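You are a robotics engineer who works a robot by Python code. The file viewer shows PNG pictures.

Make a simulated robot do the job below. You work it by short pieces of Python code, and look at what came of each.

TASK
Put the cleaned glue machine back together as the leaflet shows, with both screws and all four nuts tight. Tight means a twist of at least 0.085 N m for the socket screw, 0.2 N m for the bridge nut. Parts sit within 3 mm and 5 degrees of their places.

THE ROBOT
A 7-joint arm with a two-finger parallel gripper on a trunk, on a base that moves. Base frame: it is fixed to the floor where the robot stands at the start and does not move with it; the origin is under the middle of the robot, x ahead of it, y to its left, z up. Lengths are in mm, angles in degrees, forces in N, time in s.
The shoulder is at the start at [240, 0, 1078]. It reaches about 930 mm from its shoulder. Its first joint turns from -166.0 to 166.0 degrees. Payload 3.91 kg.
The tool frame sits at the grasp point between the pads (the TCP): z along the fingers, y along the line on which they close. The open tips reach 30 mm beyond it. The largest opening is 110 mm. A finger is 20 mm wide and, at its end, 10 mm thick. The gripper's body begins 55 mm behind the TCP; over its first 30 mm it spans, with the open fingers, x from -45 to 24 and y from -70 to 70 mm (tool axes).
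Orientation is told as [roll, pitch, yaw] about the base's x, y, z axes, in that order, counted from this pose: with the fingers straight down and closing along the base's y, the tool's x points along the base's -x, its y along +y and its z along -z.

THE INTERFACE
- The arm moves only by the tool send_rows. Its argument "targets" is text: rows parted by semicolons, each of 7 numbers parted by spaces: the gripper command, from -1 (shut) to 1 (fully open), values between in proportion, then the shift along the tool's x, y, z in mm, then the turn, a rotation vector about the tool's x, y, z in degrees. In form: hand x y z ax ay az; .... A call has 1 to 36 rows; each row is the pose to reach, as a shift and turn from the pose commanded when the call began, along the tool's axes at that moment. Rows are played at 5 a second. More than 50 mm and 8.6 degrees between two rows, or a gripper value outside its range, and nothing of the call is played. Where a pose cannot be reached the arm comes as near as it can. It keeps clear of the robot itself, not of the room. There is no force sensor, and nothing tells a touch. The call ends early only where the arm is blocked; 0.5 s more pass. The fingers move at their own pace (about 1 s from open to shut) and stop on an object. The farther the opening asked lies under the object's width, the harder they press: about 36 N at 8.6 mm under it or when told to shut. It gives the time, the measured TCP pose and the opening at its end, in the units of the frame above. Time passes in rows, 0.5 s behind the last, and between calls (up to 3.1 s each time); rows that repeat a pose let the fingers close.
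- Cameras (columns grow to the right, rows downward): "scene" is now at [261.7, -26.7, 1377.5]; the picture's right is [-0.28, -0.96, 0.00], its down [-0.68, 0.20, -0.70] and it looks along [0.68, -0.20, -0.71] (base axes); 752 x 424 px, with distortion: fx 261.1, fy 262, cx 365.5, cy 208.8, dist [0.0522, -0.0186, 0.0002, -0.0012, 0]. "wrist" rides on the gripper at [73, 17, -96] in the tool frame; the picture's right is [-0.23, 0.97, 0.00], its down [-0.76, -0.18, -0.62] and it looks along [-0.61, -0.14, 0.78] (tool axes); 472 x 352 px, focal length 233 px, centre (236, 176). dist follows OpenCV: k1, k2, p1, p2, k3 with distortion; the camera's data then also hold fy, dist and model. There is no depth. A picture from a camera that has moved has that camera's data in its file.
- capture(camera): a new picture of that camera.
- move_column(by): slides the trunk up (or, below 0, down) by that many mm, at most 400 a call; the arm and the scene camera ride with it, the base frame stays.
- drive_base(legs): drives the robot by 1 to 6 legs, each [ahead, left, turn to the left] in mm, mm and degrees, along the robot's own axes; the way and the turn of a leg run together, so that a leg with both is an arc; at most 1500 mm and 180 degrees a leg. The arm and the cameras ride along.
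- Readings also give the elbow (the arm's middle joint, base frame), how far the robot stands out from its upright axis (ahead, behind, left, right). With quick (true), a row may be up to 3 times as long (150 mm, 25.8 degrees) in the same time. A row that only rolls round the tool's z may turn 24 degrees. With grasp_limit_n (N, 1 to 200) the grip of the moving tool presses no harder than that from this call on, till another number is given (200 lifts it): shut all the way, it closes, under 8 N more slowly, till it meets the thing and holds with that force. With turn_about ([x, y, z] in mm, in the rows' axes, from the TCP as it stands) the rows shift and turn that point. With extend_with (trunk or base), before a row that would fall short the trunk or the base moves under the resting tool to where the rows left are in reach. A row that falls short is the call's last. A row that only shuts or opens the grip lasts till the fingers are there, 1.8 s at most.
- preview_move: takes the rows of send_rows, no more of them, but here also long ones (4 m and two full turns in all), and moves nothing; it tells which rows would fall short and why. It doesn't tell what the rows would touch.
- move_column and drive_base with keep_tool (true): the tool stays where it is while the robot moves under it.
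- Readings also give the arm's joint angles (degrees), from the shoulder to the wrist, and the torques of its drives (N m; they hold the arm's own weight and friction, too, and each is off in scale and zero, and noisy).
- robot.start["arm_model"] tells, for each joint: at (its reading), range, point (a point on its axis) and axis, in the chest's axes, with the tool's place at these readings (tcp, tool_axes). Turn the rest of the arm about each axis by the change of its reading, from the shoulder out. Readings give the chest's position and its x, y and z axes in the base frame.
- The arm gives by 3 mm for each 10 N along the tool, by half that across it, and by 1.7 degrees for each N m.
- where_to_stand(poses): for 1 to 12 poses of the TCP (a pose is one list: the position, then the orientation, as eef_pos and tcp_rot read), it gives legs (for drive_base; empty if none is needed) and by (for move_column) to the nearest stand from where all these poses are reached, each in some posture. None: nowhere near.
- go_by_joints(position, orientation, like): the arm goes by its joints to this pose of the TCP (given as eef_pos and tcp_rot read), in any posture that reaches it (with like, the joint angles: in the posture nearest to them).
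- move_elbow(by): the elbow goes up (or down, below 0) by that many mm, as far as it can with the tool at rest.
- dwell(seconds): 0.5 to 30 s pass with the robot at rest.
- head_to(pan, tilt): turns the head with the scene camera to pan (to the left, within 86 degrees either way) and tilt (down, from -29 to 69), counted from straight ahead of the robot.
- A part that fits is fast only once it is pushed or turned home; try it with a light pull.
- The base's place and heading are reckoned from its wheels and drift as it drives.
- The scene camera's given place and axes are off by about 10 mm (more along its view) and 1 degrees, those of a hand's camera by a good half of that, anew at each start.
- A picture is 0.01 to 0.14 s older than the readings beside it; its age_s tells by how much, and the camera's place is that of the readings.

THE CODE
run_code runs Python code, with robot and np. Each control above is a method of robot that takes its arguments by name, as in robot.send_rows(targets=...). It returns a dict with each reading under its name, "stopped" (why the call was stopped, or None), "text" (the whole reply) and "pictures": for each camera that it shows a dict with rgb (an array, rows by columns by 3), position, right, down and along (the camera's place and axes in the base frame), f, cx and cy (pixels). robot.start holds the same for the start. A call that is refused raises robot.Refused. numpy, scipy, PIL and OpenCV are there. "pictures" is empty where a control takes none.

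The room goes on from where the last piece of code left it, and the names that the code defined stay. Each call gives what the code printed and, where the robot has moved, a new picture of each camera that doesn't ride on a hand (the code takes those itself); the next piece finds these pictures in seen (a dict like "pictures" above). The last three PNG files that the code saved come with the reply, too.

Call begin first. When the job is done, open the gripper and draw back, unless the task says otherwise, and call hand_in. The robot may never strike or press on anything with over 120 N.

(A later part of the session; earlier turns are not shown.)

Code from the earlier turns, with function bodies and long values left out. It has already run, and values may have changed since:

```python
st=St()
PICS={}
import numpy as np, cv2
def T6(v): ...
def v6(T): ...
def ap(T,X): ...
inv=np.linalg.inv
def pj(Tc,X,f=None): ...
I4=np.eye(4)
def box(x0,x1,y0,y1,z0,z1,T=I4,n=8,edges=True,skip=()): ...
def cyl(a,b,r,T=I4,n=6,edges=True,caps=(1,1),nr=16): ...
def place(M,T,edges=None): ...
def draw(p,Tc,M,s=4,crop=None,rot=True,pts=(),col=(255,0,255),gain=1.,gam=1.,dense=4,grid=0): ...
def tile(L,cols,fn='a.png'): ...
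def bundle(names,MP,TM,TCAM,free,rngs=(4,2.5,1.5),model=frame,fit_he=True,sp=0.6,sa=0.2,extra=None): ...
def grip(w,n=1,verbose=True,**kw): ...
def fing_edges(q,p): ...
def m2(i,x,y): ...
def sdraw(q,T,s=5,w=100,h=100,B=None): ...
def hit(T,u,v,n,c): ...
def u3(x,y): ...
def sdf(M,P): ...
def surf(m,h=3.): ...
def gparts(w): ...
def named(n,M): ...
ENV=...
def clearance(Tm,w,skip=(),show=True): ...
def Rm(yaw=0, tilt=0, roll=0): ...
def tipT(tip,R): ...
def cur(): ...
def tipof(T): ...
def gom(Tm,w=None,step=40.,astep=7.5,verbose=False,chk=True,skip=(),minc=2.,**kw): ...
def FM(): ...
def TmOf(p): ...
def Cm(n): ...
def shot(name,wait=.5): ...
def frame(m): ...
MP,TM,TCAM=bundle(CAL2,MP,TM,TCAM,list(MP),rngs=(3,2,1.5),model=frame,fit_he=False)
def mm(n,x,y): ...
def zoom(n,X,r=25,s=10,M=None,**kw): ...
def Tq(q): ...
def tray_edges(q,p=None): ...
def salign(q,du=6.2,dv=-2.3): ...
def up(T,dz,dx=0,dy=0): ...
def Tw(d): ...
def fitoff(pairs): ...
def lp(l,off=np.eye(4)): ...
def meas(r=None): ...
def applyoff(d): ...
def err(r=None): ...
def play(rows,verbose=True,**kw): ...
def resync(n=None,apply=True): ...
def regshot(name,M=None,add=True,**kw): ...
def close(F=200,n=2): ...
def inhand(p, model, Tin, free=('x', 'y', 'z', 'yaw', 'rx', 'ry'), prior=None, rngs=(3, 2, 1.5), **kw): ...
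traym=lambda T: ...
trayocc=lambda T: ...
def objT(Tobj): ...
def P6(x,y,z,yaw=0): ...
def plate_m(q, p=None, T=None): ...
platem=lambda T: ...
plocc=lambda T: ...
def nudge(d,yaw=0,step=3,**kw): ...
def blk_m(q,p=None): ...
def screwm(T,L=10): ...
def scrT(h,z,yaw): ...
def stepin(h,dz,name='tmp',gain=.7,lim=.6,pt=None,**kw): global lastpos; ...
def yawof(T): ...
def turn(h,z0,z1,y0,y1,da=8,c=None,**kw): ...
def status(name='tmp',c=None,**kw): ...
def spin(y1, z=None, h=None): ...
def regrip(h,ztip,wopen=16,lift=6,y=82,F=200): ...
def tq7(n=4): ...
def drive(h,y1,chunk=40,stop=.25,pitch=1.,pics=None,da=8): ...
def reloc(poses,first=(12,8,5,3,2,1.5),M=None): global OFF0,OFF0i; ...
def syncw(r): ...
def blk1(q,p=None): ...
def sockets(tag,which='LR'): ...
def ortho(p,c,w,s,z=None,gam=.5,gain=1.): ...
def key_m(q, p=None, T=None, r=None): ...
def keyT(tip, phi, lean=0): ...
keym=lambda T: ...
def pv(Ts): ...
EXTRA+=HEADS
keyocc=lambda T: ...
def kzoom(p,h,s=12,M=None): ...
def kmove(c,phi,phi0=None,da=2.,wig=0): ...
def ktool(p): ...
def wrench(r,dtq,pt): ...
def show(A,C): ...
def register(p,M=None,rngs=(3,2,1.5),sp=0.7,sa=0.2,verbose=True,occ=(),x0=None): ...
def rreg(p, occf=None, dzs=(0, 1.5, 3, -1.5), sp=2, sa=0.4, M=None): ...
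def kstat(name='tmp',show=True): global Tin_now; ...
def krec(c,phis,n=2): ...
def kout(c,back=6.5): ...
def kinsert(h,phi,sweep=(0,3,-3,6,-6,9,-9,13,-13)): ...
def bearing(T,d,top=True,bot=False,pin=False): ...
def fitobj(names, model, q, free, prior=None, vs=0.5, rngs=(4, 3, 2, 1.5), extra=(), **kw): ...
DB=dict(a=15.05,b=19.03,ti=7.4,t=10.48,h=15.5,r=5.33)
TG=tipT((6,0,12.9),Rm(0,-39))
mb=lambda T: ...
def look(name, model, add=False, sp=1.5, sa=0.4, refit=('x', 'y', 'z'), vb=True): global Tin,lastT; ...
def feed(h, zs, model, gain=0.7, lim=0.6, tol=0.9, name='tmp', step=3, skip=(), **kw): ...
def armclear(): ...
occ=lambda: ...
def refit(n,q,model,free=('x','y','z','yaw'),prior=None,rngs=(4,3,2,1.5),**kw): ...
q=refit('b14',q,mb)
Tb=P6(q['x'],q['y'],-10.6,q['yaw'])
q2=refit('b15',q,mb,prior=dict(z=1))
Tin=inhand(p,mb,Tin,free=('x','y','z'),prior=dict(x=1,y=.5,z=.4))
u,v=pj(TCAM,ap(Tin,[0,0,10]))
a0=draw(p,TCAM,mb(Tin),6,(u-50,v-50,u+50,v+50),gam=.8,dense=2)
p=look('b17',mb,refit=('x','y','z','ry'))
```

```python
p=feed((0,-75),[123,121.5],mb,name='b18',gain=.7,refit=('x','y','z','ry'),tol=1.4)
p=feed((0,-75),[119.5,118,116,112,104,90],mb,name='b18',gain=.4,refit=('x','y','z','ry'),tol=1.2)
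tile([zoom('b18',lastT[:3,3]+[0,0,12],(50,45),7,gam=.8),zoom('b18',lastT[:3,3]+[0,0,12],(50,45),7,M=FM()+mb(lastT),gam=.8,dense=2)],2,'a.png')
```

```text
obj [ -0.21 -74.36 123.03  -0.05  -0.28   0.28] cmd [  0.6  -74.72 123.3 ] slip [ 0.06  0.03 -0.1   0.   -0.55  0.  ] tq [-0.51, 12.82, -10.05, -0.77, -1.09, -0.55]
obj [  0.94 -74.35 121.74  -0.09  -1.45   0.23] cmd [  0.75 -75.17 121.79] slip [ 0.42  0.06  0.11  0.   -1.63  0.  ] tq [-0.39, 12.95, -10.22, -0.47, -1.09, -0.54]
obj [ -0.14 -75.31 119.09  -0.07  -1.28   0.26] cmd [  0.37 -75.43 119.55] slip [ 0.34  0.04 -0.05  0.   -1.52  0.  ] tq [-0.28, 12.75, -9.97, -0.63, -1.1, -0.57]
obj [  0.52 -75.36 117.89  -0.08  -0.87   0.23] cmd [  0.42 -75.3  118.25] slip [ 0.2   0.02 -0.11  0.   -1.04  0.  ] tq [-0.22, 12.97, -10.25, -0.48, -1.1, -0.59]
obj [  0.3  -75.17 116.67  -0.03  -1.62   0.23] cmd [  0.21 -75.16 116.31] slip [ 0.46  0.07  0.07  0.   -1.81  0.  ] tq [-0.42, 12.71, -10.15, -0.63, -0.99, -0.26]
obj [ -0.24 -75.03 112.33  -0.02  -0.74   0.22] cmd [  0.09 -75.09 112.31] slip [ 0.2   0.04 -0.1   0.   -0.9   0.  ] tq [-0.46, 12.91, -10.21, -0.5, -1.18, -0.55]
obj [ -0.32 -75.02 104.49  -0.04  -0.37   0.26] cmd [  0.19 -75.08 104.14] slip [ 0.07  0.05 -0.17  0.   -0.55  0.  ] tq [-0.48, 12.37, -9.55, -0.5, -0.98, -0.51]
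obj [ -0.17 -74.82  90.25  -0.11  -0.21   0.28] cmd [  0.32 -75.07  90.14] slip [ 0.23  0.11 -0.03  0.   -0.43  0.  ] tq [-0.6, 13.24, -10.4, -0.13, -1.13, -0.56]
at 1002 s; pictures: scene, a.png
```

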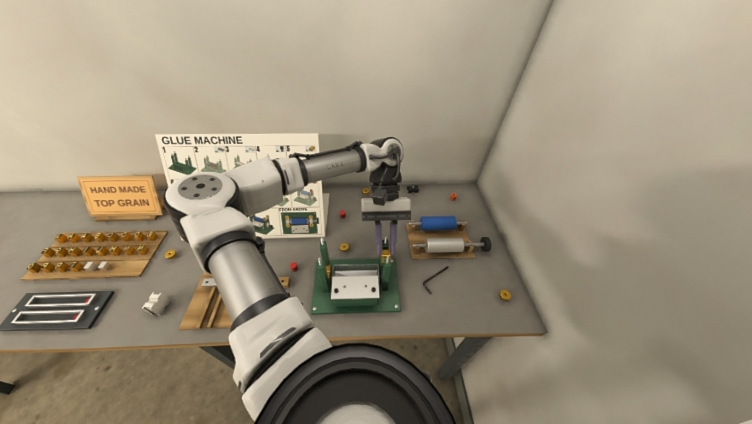

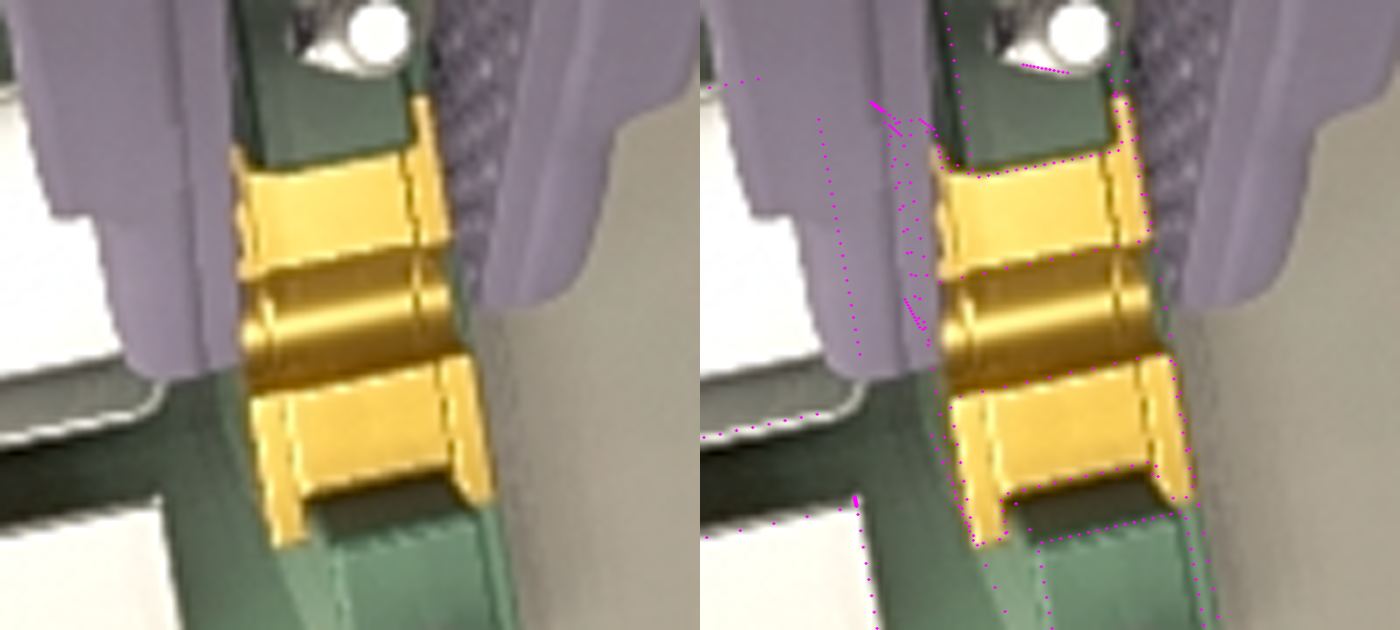

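```python
p=feed((0,-75),[70,50,36,29,27,25.5],mb,name='b18',gain=.3,refit=('x','y','z','ry'),tol=1.4,step=3)
assert lastT[2,3]<26.6
grip(30,2);p=regshot('b19',add=False,sp=1.5)
qq,mod=fitobj(['b19'],lambda q:bearing(Tq(q),DB),dict(x=0,y=-75,z=25.4,yaw=0),['x','y','z','yaw'],extra=occ(),rngs=(2,1.5))
gom(up(cur(),15,3),step=5,minc=1);gom(up(cur(),125),step=20)
ENV['brassR']=named('brassR',[box(-19,19,-64.5,-85.5,25,41)])
gom(tipT((10,0,165),Rm(0,0)),w=110);p=regshot('b20')
gom(tipT((0,0,100),Rm(0,0)),w=90);p=regshot('b21')
MBL=mb(P6(0,75,25.4))+mb(P6(0,-75,25.4))
tile([draw(p,Cm(p),FM()+MBL,3,gam=.7,dense=2)],1,'a.png')
```

```text
obj [ -0.32 -75.09  69.3    0.07   0.03   0.17] cmd [  0.37 -75.12  69.89] slip [ 0.25  0.12  0.01  0.   -0.25  0.  ] tq [-0.04, 12.79, -10.39, 0.09, -1.14, -0.56]
obj [ -0.04 -74.99  49.84   0.08   0.27   0.17] cmd [  0.46 -75.09  50.24] slip [ 0.15  0.16  0.    0.   -0.11  0.  ] tq [-0.62, 13.28, -10.64, -0.3, -0.74, -0.05]
obj [ -0.03 -75.05  36.17   0.08   0.09   0.13] cmd [  0.48 -75.1   36.32] slip [ 0.15  0.13 -0.    0.   -0.21  0.  ] tq [-0.41, 13.04, -9.99, 0.46, -1.08, -0.53]
obj [ -0.07 -74.92  29.31   0.03   0.13   0.15] cmd [  0.49 -75.08  29.24] slip [ 0.16  0.13  0.    0.   -0.18  0.  ] tq [-0.58, 12.94, -10.19, 0.67, -1.1, -0.62]
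obj [ -0.02 -74.89  27.76   0.01   0.11   0.16] cmd [  0.51 -75.1   27.08] slip [ 0.15  0.13  0.    0.   -0.19  0.  ] tq [-0.29, 12.71, -10.08, 0.71, -1.07, -0.61]
obj [ -0.15 -74.87  25.42   0.     0.04   0.11] cmd [  0.51 -75.14  25.58] slip [ 0.15  0.12  0.    0.   -0.21  0.  ] tq [-0.44, 13.09, -10.25, 0.58, -1.08, -0.62]
open 30.1 err [ 0.4   1.89 -0.17]
reg n 248 med 0.31 dtip [-0.85  0.19 -0.34] drot [0.05 0.26 0.07] sd [0.05 0.05 0.11]
n 43 med 0.23 x=-1.02(0.17) y=-75.07(0.09) z=22.43(0.63) yaw=0.17(0.19)
reg n 368 med 0.23 dtip [-0.04 -0.19  0.66] drot [-0.09  0.18  0.04] sd [0.09 0.14 0.13]
reg n 334 med 0.20 dtip [-0.78 -0.74  1.3 ] drot [-0.11  0.17  0.  ] sd [0.05 0.07 0.07]
at 1020 s; pictures: scene, a.png
```

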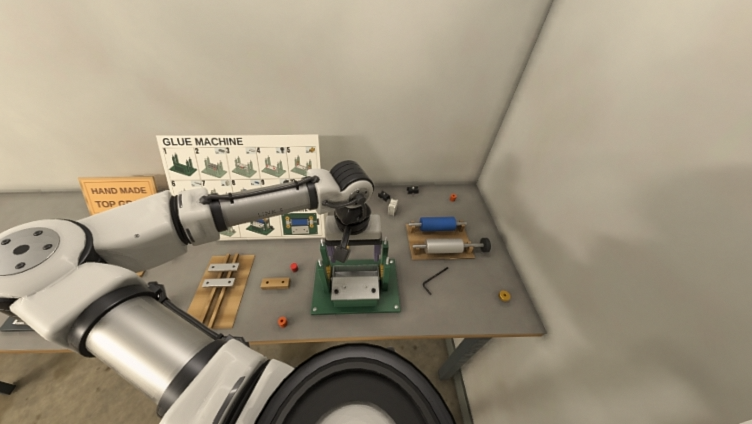

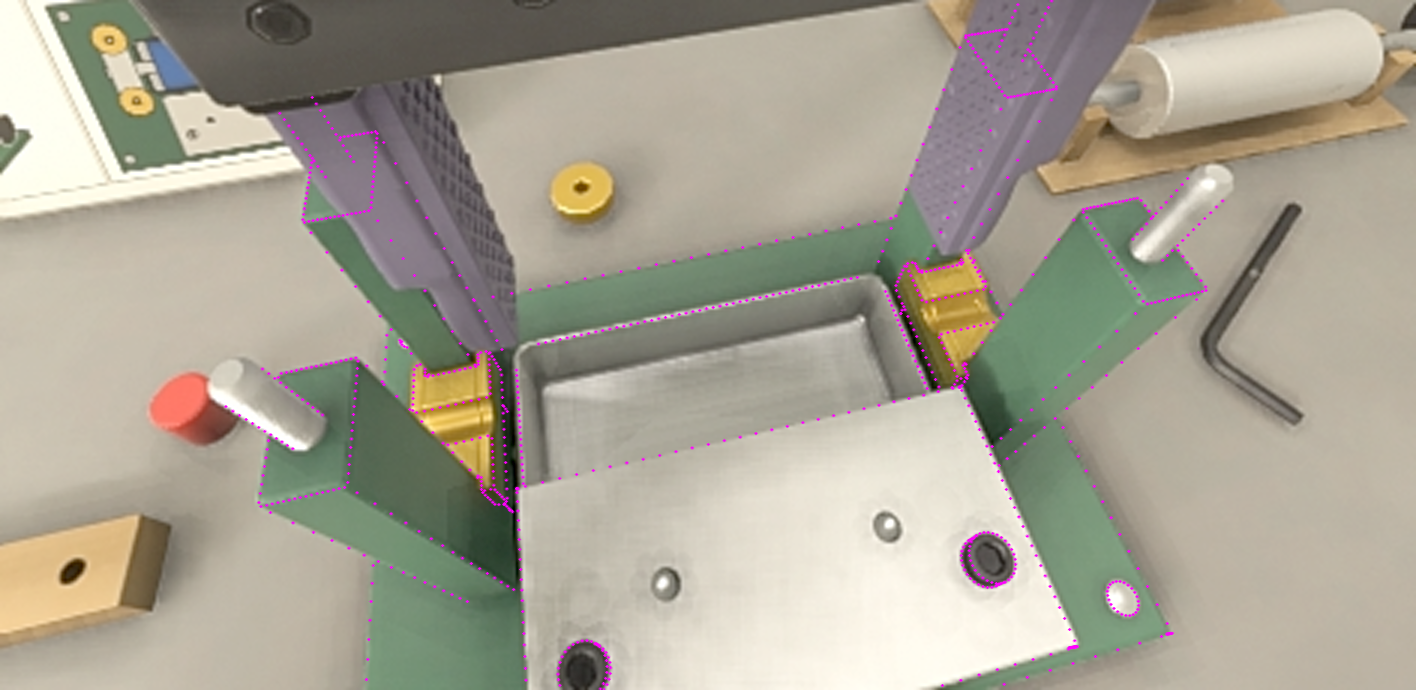

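```python
for Y in(75,-75):
    qq,mod=fitobj(['b20','b21'],lambda q:bearing(Tq(q),DB),dict(x=0,y=Y,z=25.4,yaw=0),['x','y','z','yaw'],extra=occ(),rngs=(2,1.5),prior=dict(x=.3,y=.3))
gom([tipT((0,0,175),Rm(0)),tipT((70,-250,175),Rm(0))],w=110)
ns=[]
for i,(tip,R) in enumerate([((70,-270,130),Rm(0)),((85,-250,75),Rm(0)),((110,-260,80),Rm(0,-25)),((85,-240,85),Rm(-60,0))]):
    gom(tipT(tip,R));shot('r%d'%i);ns.append('r%d'%i)
tile([draw(PICS[n],Cm(n),None,2,gam=.8,grid=20) for n in ns],2,'a.png')
```

```text
n 90 med 0.17 x=0.16(0.20) y=75.35(0.15) z=25.88(0.55) yaw=-0.26(0.20) x0=-0.02(0.12) y0=-0.04(0.11) z0=-0.04(0.15) x1=0.06(0.12) y1=0.13(0.11) z1=0.04(0.15)
n 102 med 0.11 x=0.37(0.17) y=-74.98(0.20) z=26.20(0.48) yaw=-0.41(0.23) x0=0.01(0.12) y0=0.04(0.12) z0=-0.03(0.14) x1=0.08(0.12) y1=-0.03(0.12) z1=0.04(0.14)
at 1029 s; pictures: scene, a.png
```

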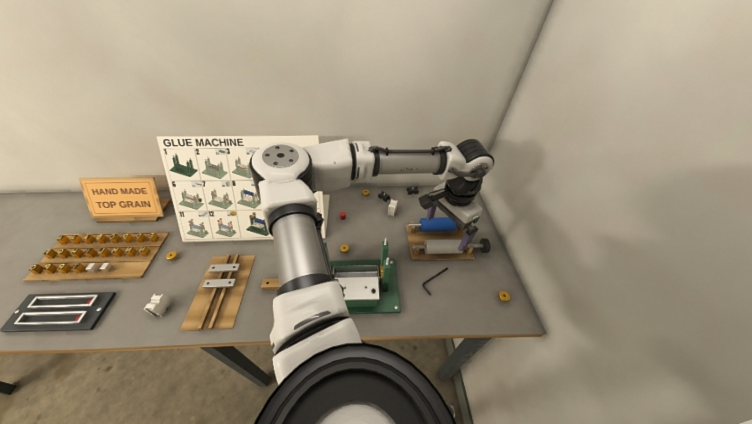

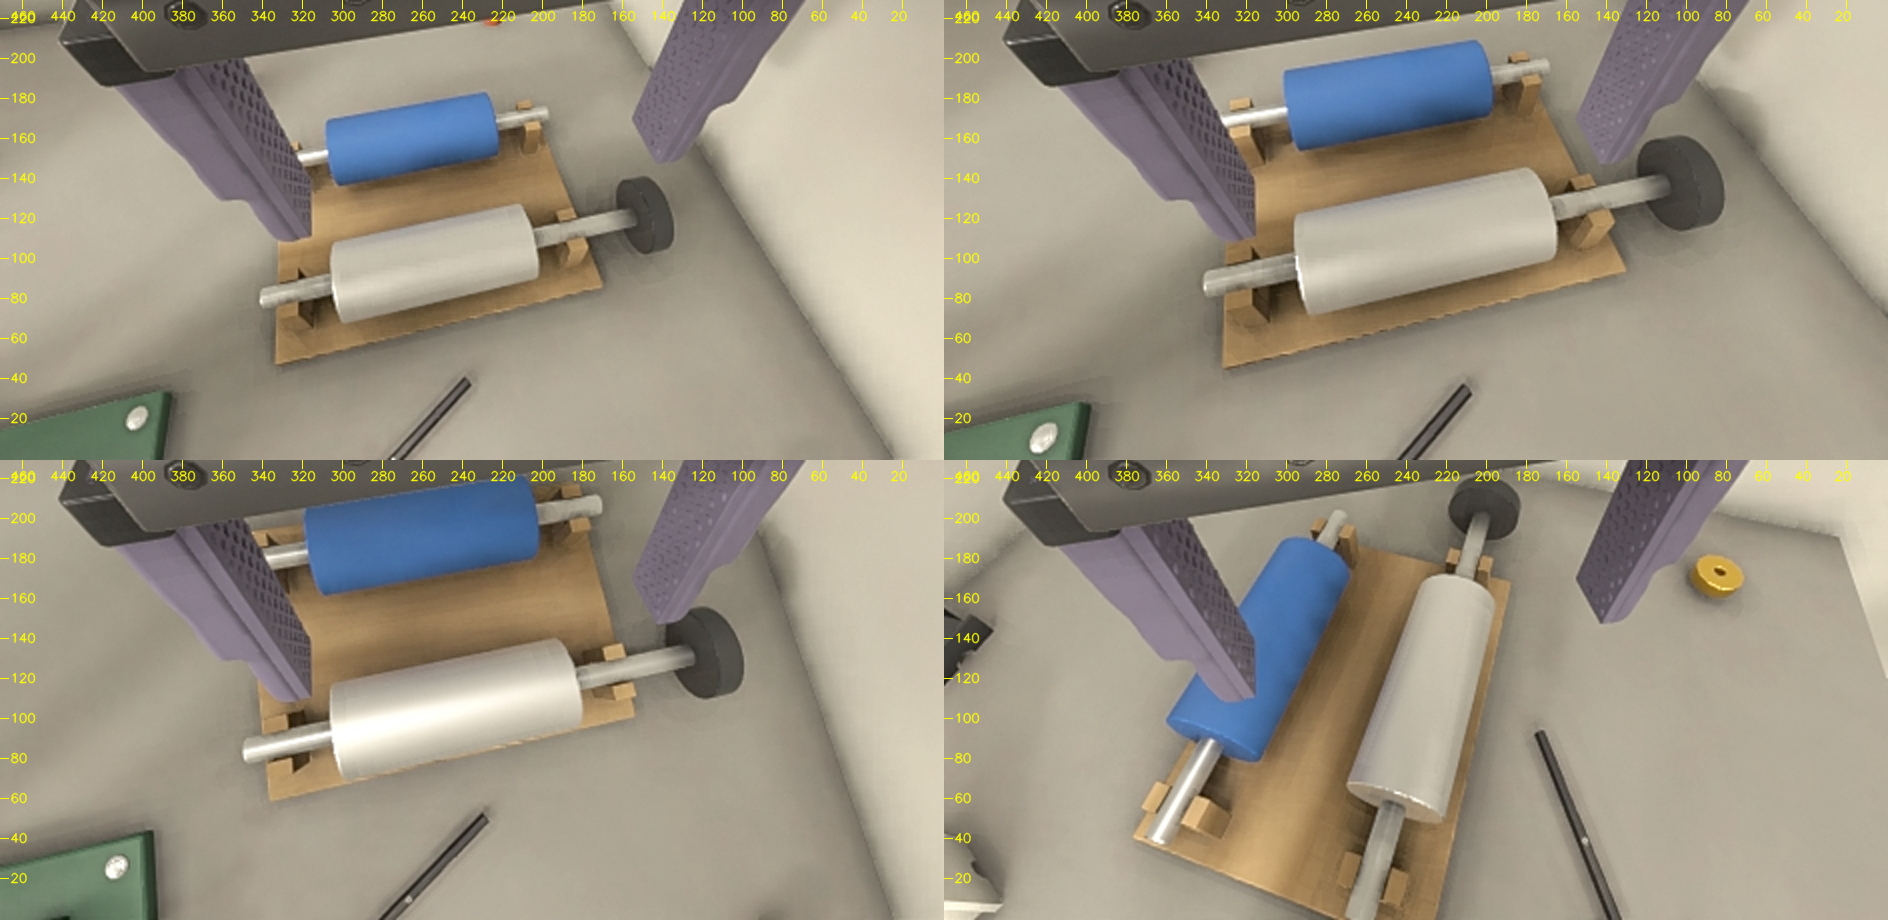

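```python
def roller(T,d,knob=False):
    R,L,r,sl,sr=[d[k] for k in('R','L','rs','sl','sr')]
    M=[cyl((0,-L,0),(0,L,0),R,T,n=14,nr=24),cyl((0,L,0),(0,sl,0),r,T,n=6,caps=(0,1),nr=8),cyl((0,-L,0),(0,-sr,0),r,T,n=6,caps=(0,0 if knob else 1),nr=8)]
    if knob: M.append(cyl((0,-sr,0),(0,-sr-d['kt'],0),d['kr'],T,n=2,nr=20))
    return M
qs=dict(x=85,y=-250,z=24,yaw=0,rx=0,R=21,L=50,rs=5,sl=87,sr=118,kt=12,kr=22)
qbl=dict(x=165,y=-250,z=24,yaw=0,rx=0,R=21,L=50,rs=5,sl=87,sr=87)
tile([draw(PICS[n],Cm(n),roller(Tq(qs),qs,True)+roller(Tq(qbl),qbl),2,gam=.8,dense=2) for n in ns],2,'b.png')
qs,mods=fitobj(ns,lambda q:roller(Tq(q),q,True),qs,['x','y','z','yaw','rx','R','L','rs','sl','sr','kt','kr'],rngs=(5,4,3,2,1.5),extra=place(roller(Tq(qbl),qbl),I4,False))
qbl,modb=fitobj(ns,lambda q:roller(Tq(q),q),qbl,['x','y','z','yaw','rx','R','L','rs','sl','sr'],rngs=(5,4,3,2,1.5),extra=place(roller(Tq(qs),qs,True),I4,False))
tile([draw(PICS[n],Cm(n),mods(qs,PICS[n])+modb(qbl,PICS[n]),3,crop=(60,30,390,230),gam=.8,dense=2) for n in ns],2,'a.png')
```

```text
n 371 med 0.11 x=86.06(0.31) y=-249.19(0.28) z=21.28(0.90) yaw=-0.12(0.03) rx=-0.17(0.09) R=19.82(0.09) L=49.50(0.21) rs=4.95(0.04) sl=87.16(0.38) sr=122.82(0.53) kt=12.00(3.00) kr=20.32(0.12) x0=-0.21(0.32) y0=-0.17(0.28) z0=0.23(0.32) x1=-0.30(0.29) y1=0.31(0.26) z1=0.23(0.29) x2=0.26(0.34) y2=0.14(0.27) z2=-0.26(0.28) x3=0.27(0.27) y3=-0.25(0.35) z3=-0.28(0.31)
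n 283 med 0.13 x=165.59(0.58) y=-249.40(0.28) z=21.69(0.92) yaw=-0.28(0.09) rx=-0.36(0.16) R=20.67(0.10) L=49.41(0.22) rs=4.82(0.06) sl=88.48(0.41) sr=86.63(0.41) x0=-0.01(0.34) y0=-0.26(0.29) z0=-0.10(0.35) x1=-0.15(0.33) y1=0.23(0.26) z1=0.01(0.32) x2=0.13(0.34) y2=0.06(0.27) z2=0.24(0.33) x3=0.04(0.29) y3=-0.01(0.35) z3=-0.22(0.33)
at 1029 s; pictures: b.png, a.png
```

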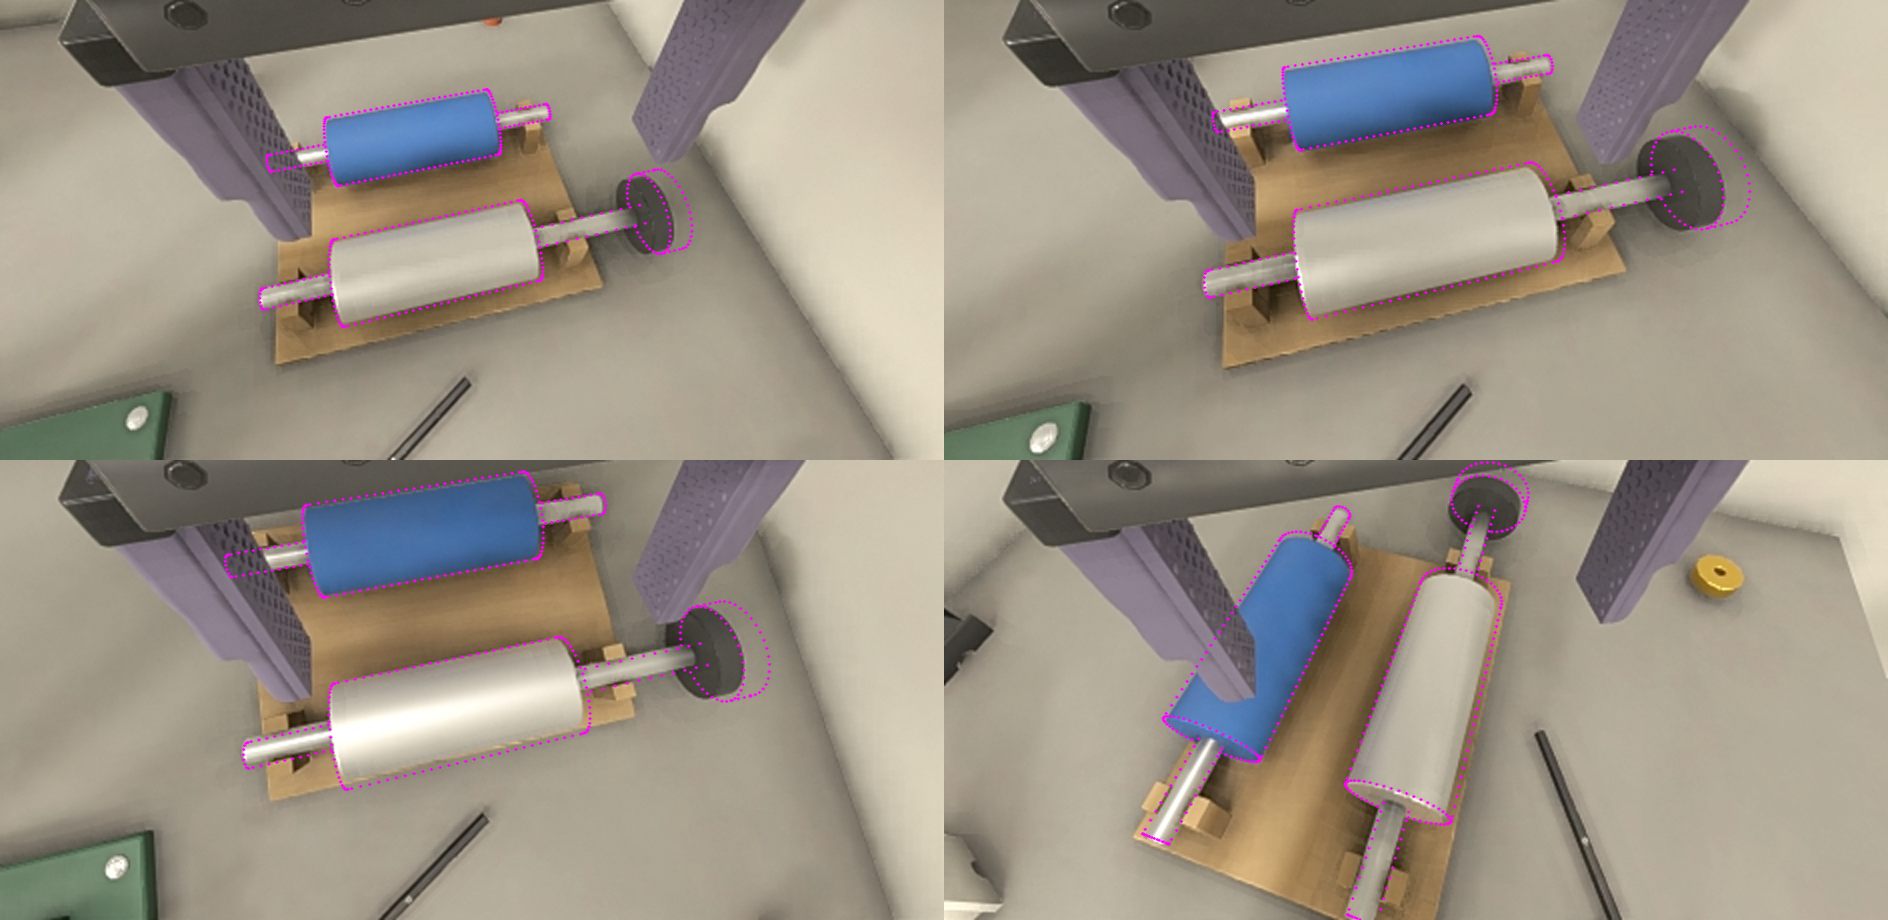

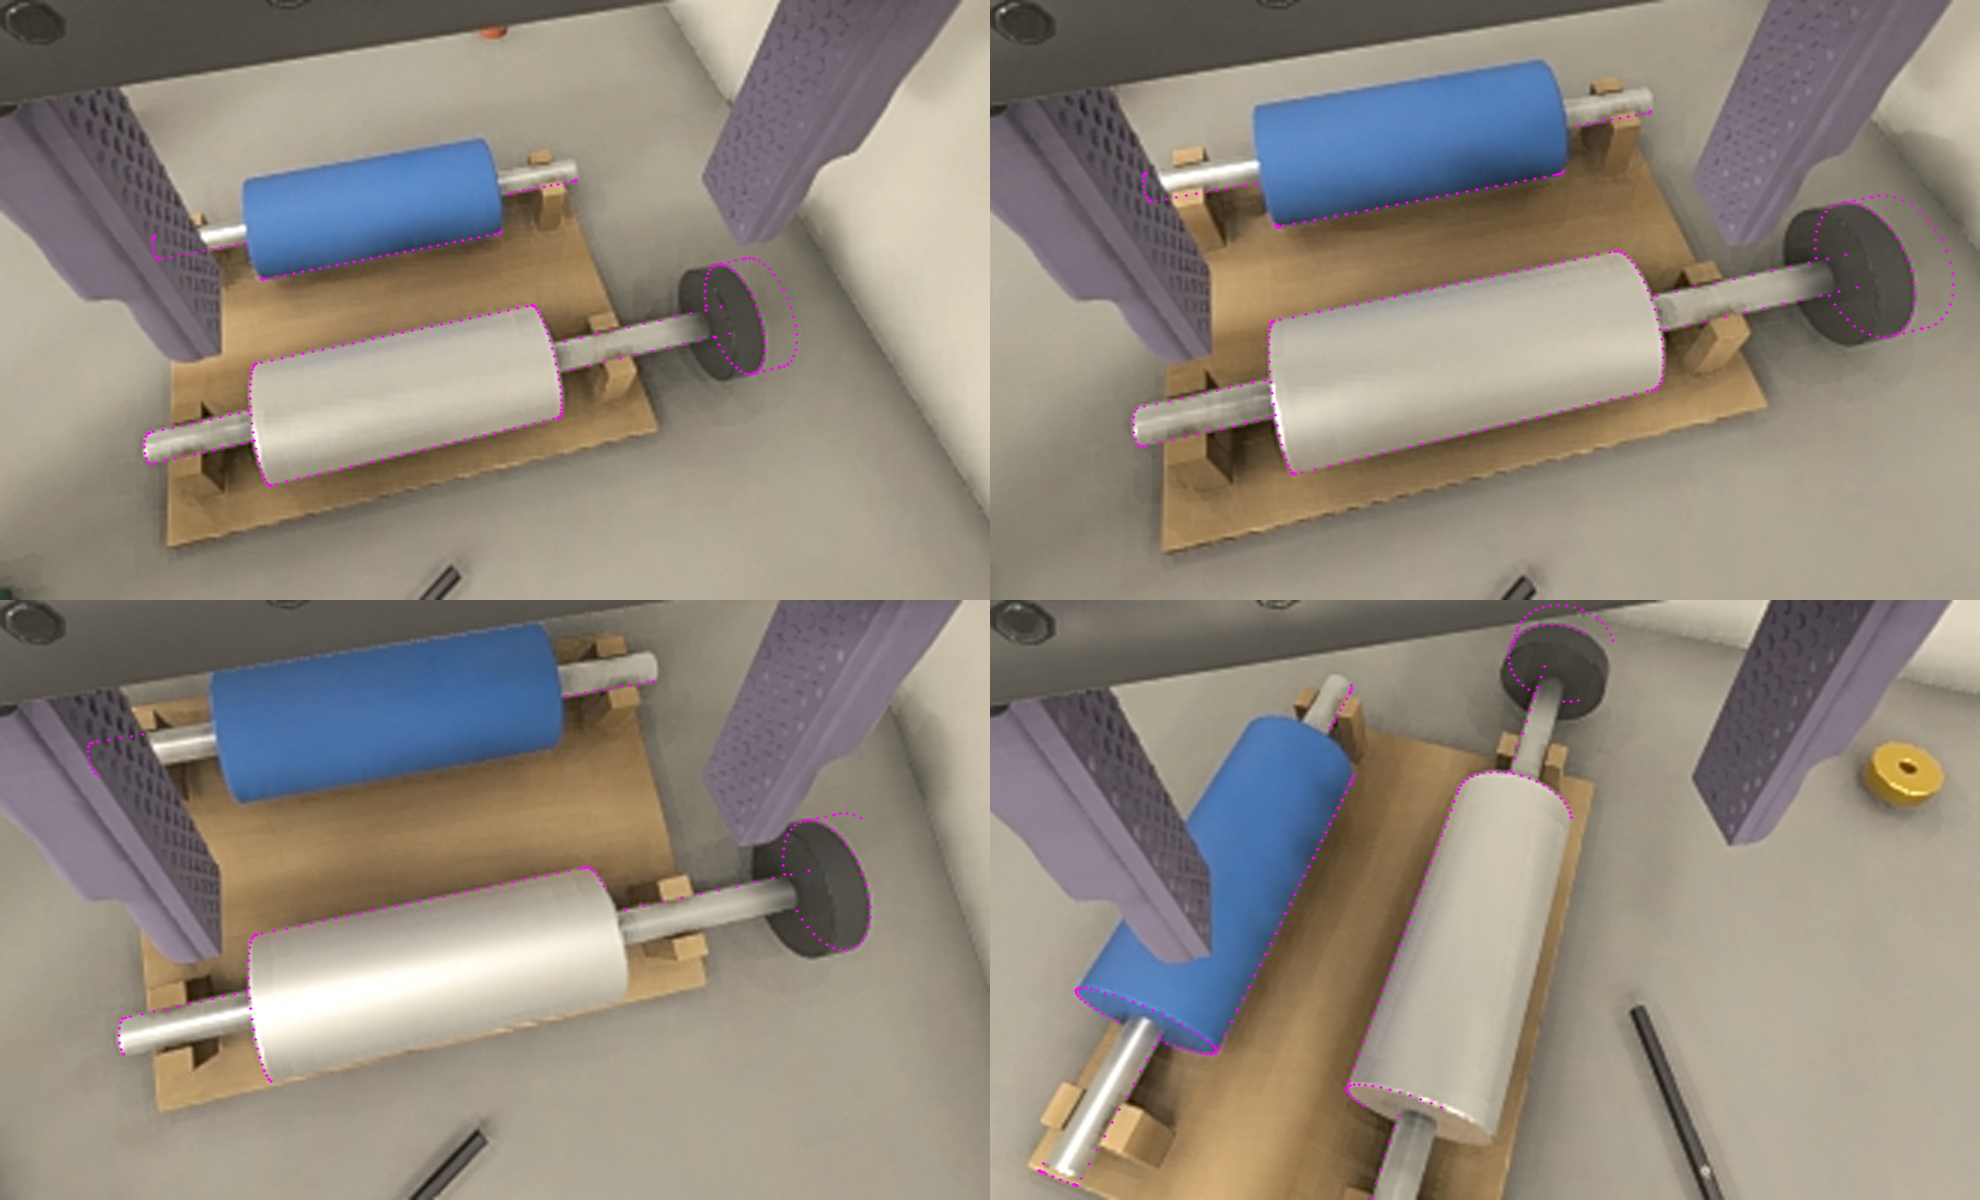

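```python
qs.update(L=50,R=20,sr=112.5,kt=12,kr=20.5,sl=88,z=23)
qs,mods=fitobj(ns,lambda q:roller(Tq(q),q,True),qs,['x','y','z','yaw','rx','R','rs','sl','sr','kt','kr'],rngs=(3,2,1.5))
qbl.update(L=50,R=21,sl=88,sr=88,z=23)
qbl,modb=fitobj(ns,lambda q:roller(Tq(q),q),qbl,['x','y','z','yaw','rx','R','rs'],rngs=(3,2,1.5))
DS={k:qs[k] for k in('R','L','rs','sl','sr','kt','kr')};DBL={k:qbl[k] for k in('R','L','rs','sl','sr')}
ms=lambda T:roller(T,DS,True);mbl=lambda T:roller(T,DBL)
ENV['steel']=named('steel',ms(P6(qs['x'],qs['y'],qs['z'])));ENV['blue']=named('blue',mbl(P6(qbl['x'],qbl['y'],qbl['z'])))
ENV['cradle']=named('cradle',[box(50,200,-335,-165,-10,-5),box(70,180,-182,-168,-10,30),box(70,180,-332,-317,-10,30)])
TG=tipT((0,0,7),Rm(0));Tb=P6(qs['x'],qs['y'],qs['z'],0);clearance(Tb@TG,110)
gom(tipT((85,-249,85),Rm(0)));gom(up(Tb@TG,20),step=15);shot('r4')
q=refit('r4',dict(x=qs['x'],y=qs['y'],z=qs['z'],yaw=0),ms,prior=dict(z=1),rngs=(3,2,1.5))
tile([draw(PICS['r4'],Cm('r4'),ms(Tq(q)),3,gam=.8,dense=2)],1,'a.png')
```

```text
n 422 med 0.11 x=86.46(0.25) y=-249.47(0.25) z=19.34(0.30) yaw=-0.10(0.03) rx=-0.08(0.08) R=20.00(0.04) rs=5.01(0.04) sl=87.94(0.14) sr=112.69(0.19) kt=11.22(0.17) kr=20.74(0.06) x0=0.20(0.26) y0=0.10(0.26) z0=-0.02(0.29) x1=-0.00(0.26) y1=0.40(0.25) z1=0.38(0.27) x2=-0.24(0.26) y2=0.32(0.26) z2=-0.39(0.28) x3=0.09(0.25) y3=-0.81(0.26) z3=-0.15(0.30)
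n 286 med 0.13 x=166.96(0.28) y=-249.70(0.25) z=19.32(0.31) yaw=-0.18(0.08) rx=-0.24(0.14) R=20.91(0.05) rs=4.85(0.05) x0=0.45(0.30) y0=0.04(0.26) z0=-0.37(0.34) x1=0.22(0.30) y1=0.33(0.26) z1=0.22(0.31) x2=-0.40(0.27) y2=0.26(0.26) z2=0.07(0.33) x3=-0.21(0.28) y3=-0.62(0.26) z3=-0.08(0.31)
clear [(2.0, 'fL', 'steel'), (2.0, 'fR', 'steel'), (72.0, 'body', 'steel'), (76.0, 'conn', 'steel')]
n 105 med 0.11 x=86.75(0.05) y=-249.35(0.05) z=20.25(0.09) yaw=-0.23(0.03)
at 1033 s; pictures: scene, a.png
```

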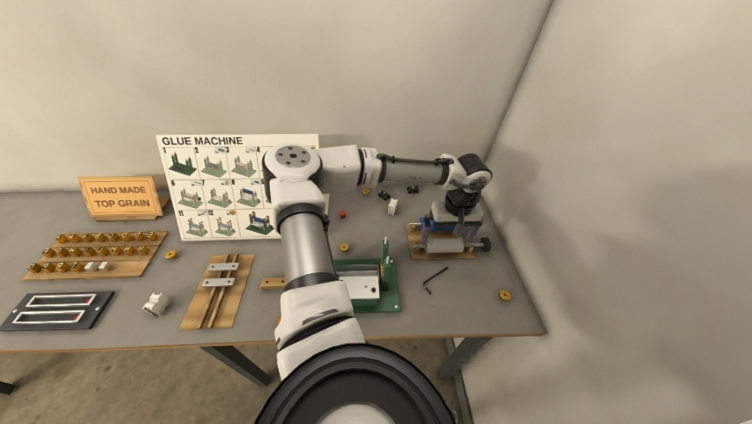

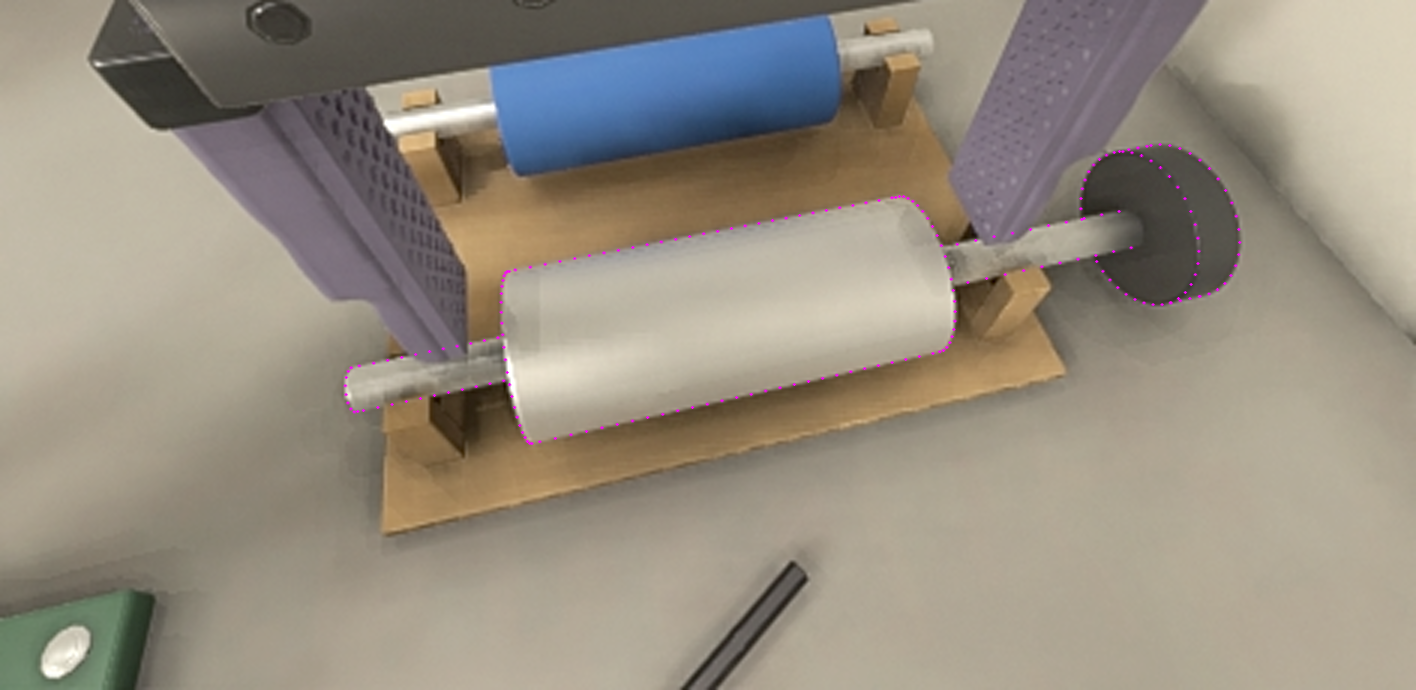

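```python
Tb=P6(q['x'],q['y'],q['z']-.2,-.15);gom(up(Tb@TG,5),step=6,minc=1);gom(Tb@TG,step=3,minc=.5);shot('r5')
q=refit('r5',q,ms,prior=dict(z=1),rngs=(3,2,1.5));t0=np.array(st.last['joint torques']);print(t0)
assert abs(q['y']-Tb[1,3])<1.5
close();p=shot('r6');del ENV['steel']
Tin=inhand(p,ms,inv(cur())@Tq(q),free=('x','y','z','yaw','rx'));print(v6(TG@Tin))
gom(up(cur(),6),step=2);p=shot('r7',1.);T1=inhand(p,ms,Tin,free=('x','y','z','yaw','rx'));print(v6(TG@T1),np.array(st.last['joint torques'])-t0,err(),st.last['opening'])
p=shot('r8',5.);T1=inhand(p,ms,Tin,free=('x','y','z','yaw','rx'));print(v6(TG@T1),np.array(st.last['joint torques'])-t0,err())
tile([draw(p,TCAM,ms(T1),3,gam=.8,dense=2)],1,'a.png')
```

```text
n 97 med 0.15 x=86.45(0.05) y=-249.41(0.05) z=19.37(0.08) yaw=-0.39(0.03)
[ -0.46  13.04 -10.28  -0.31  -0.13   0.03   0.04]
closed 99.7 err [ 0.13 -1.77  0.24 -0.09  0.16  0.08]
n 95 med 0.13 x=0.01(0.06) y=0.13(0.06) z=-0.15(0.12) yaw=0.15(0.05) rx=-0.13(0.08)
[-0.29  0.07 -0.84 -0.13  0.   -0.09]
WARN tip [  86.75 -249.35   33.05] err [-0.44 -0.96 -2.86  0.01  0.16  0.08] open 99.7 J [-17.7, 94.5, 101.5, 104.8, -91.8, -78.0, -81.7]
n 94 med 0.14 x=0.01(0.07) y=0.00(0.06) z=0.01(0.12) yaw=-0.00(0.05) rx=0.01(0.08)
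[-0.28  0.07 -0.83 -0.12  0.   -0.09] [-0.26  0.54 -1.84  0.21 -0.05  0.02 -0.03] [-0.44 -0.96 -3.06  0.01  0.16  0.08] 99.7
n 96 med 0.14 x=0.01(0.06) y=-0.01(0.06) z=0.00(0.12) yaw=-0.00(0.05) rx=0.01(0.08)
[-0.27  0.06 -0.84 -0.12  0.   -0.09] [-0.12  0.81 -2.09 -0.24  0.    0.03 -0.02] [-0.44 -0.96 -3.06  0.01  0.16  0.08]
at 1044 s; pictures: scene, a.png
```

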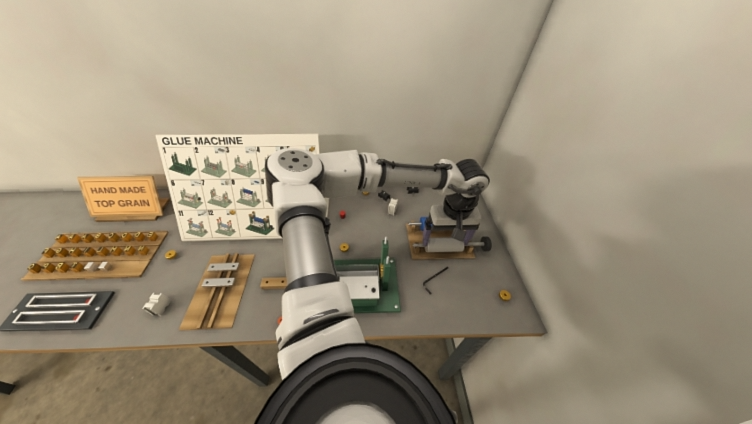

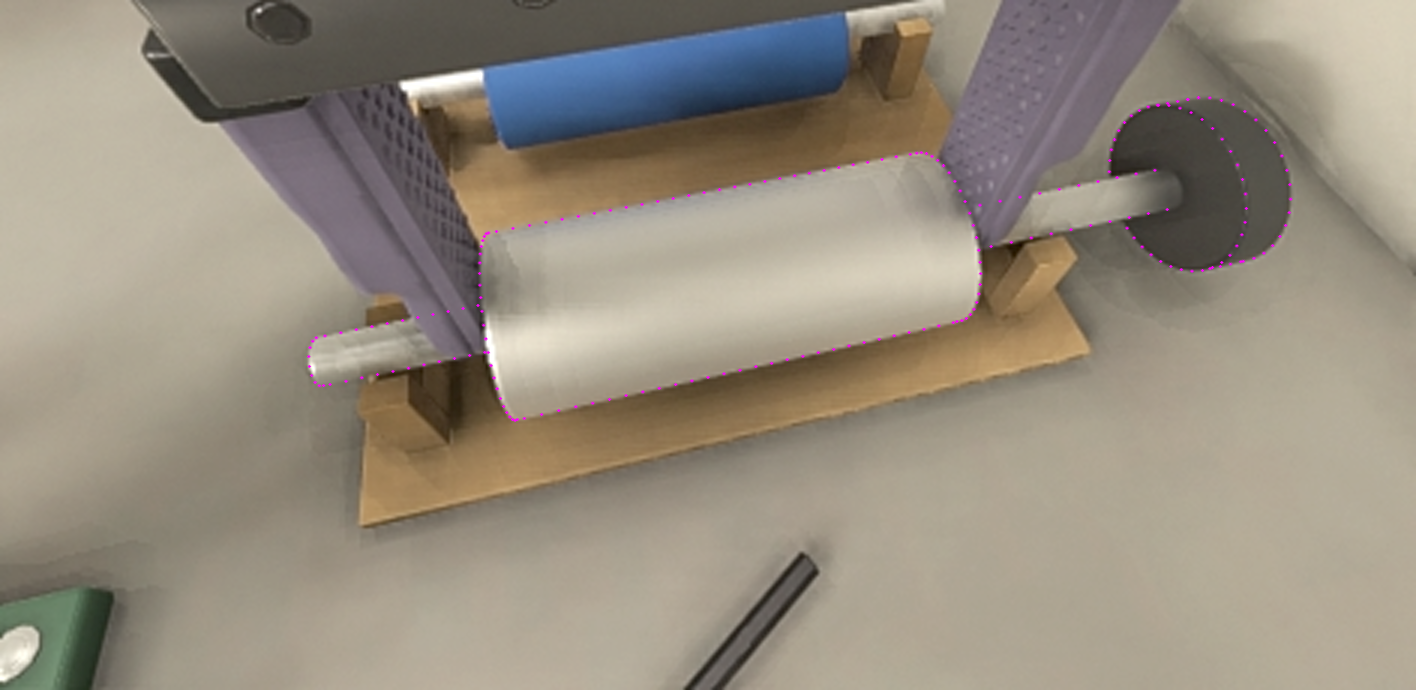

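```python
Tin=T1
gom(up(cur(),25),step=6);gom(objT(P6(86,-249,185)),step=18);gom(objT(P6(0,0,185)),step=20)
p=look('r9',ms,refit=('x','y','z','yaw','rx'),sp=2);armclear()
gom(objT(P6(0,0,135)),step=12);p=look('r10',ms,refit=('x','y','z','yaw','rx'),sp=2)
tile([draw(p,Cm(p),FM()+ms(lastT),3,gam=.8,dense=2)],1,'a.png')
```

```text
obj [  0.11  -0.62 184.87  -0.08   0.28  -0.16] cmd [  0.  -0. 185.] slip [-0.02  0.04 -0.11 -0.08  0.   -0.01] tq [-0.17, 10.14, -9.91, -2.37, -0.14, 0.04]
elbow [-188.11  308.84  404.37] forearm axis to stud 278.0
obj [ -0.48  -0.31 134.79  -0.05   0.21  -0.16] cmd [  0.  -0. 135.] slip [-0.08  0.03 -0.01 -0.05 -0.    0.03] tq [-0.97, 10.55, -10.65, -1.4, -0.18, 0.02]
at 1053 s; pictures: scene, a.png
```

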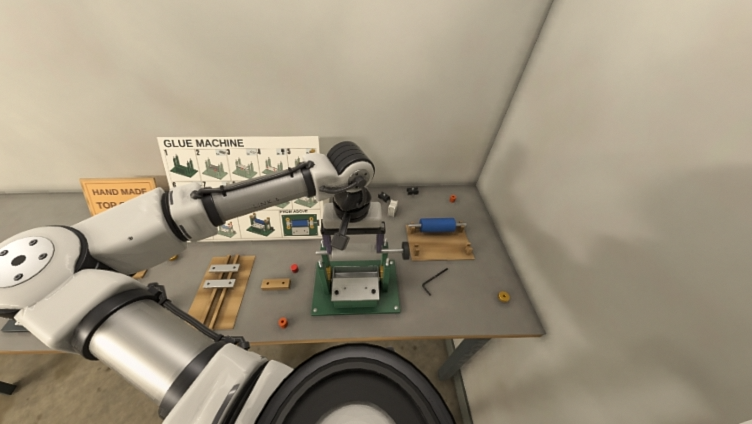

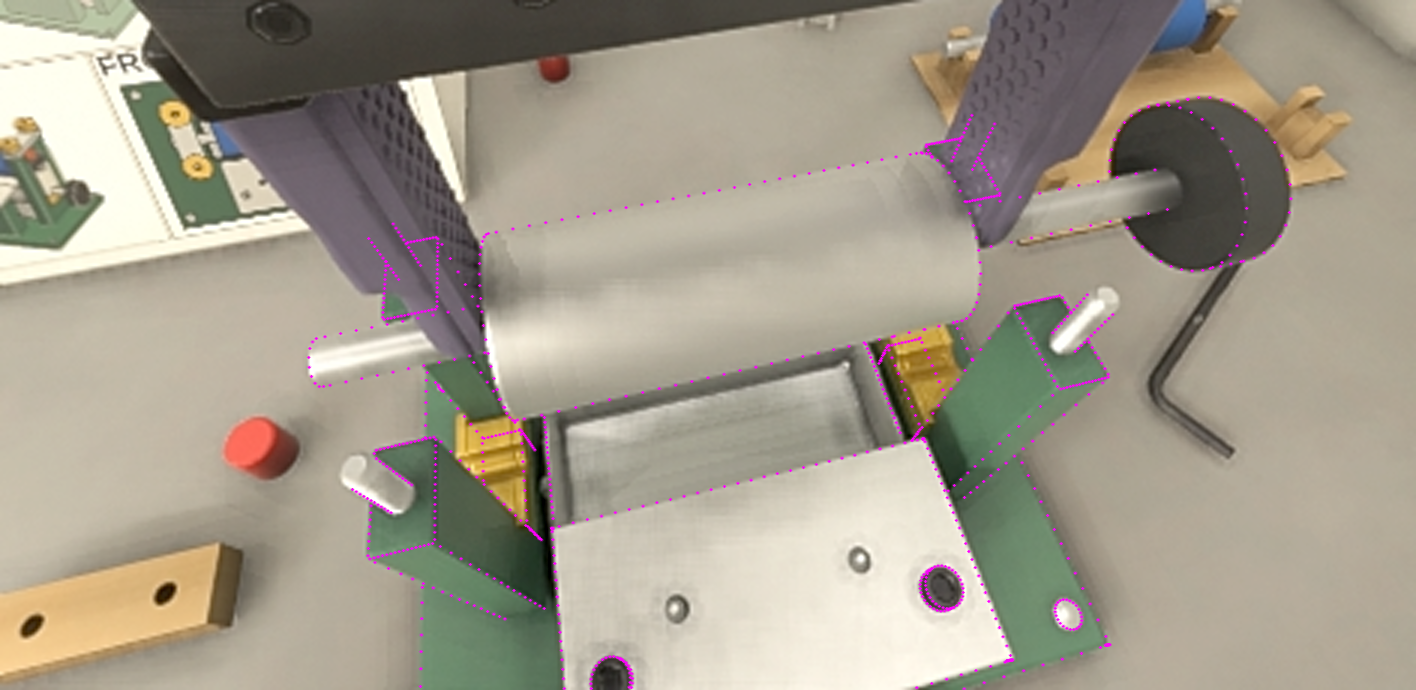

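```python
EXTRA+=mb(P6(0,75,25.6))+mb(P6(0,-75,25.6))
p=feed((0,0),[100,70,55,48,45],ms,name='r11',gain=.6,refit=('x','y','z','yaw','rx'),tol=1.4,step=6,sp=2)
tile([draw(p,Cm(p),FM()+ms(lastT),3,gam=.8,dense=2)],1,'a.png')
```

```text
obj [  0.57  -0.02 100.2   -0.1    0.26  -0.18] cmd [  0.29   0.18 100.21] slip [ 0.02 -0.07 -0.07 -0.01 -0.    0.02] tq [-0.26, 10.51, -10.68, -0.75, -0.17, 0.03]
obj [ 0.16  0.2  69.94 -0.03  0.24 -0.18] cmd [-0.05  0.2  70.11] slip [ 0.08 -0.03 -0.03 -0.04 -0.    0.  ] tq [-0.53, 10.39, -10.37, 0.14, -0.14, 0.04]
obj [-0.38 -0.64 55.23 -0.02  0.19 -0.15] cmd [-0.14  0.08 55.14] slip [ 0.02 -0.1  -0.06  0.01  0.    0.02] tq [-0.46, 10.21, -10.03, 0.32, -0.16, 0.0]
obj [-0.29 -0.28 48.55  0.06  0.25 -0.08] cmd [ 0.08  0.46 48.03] slip [-0.14 -0.1   0.05  0.07  0.    0.06] tq [-0.4, 10.4, -10.35, 0.53, -0.16, 0.06]
obj [ 0.05 -0.24 45.19 -0.06  0.19 -0.13] cmd [ 0.26  0.63 45.03] slip [ 0.1  -0.13 -0.01 -0.06 -0.    0.01] tq [-0.24, 10.48, -10.04, 0.61, -0.15, 0.04]
at 1061 s; pictures: scene, a.png
```

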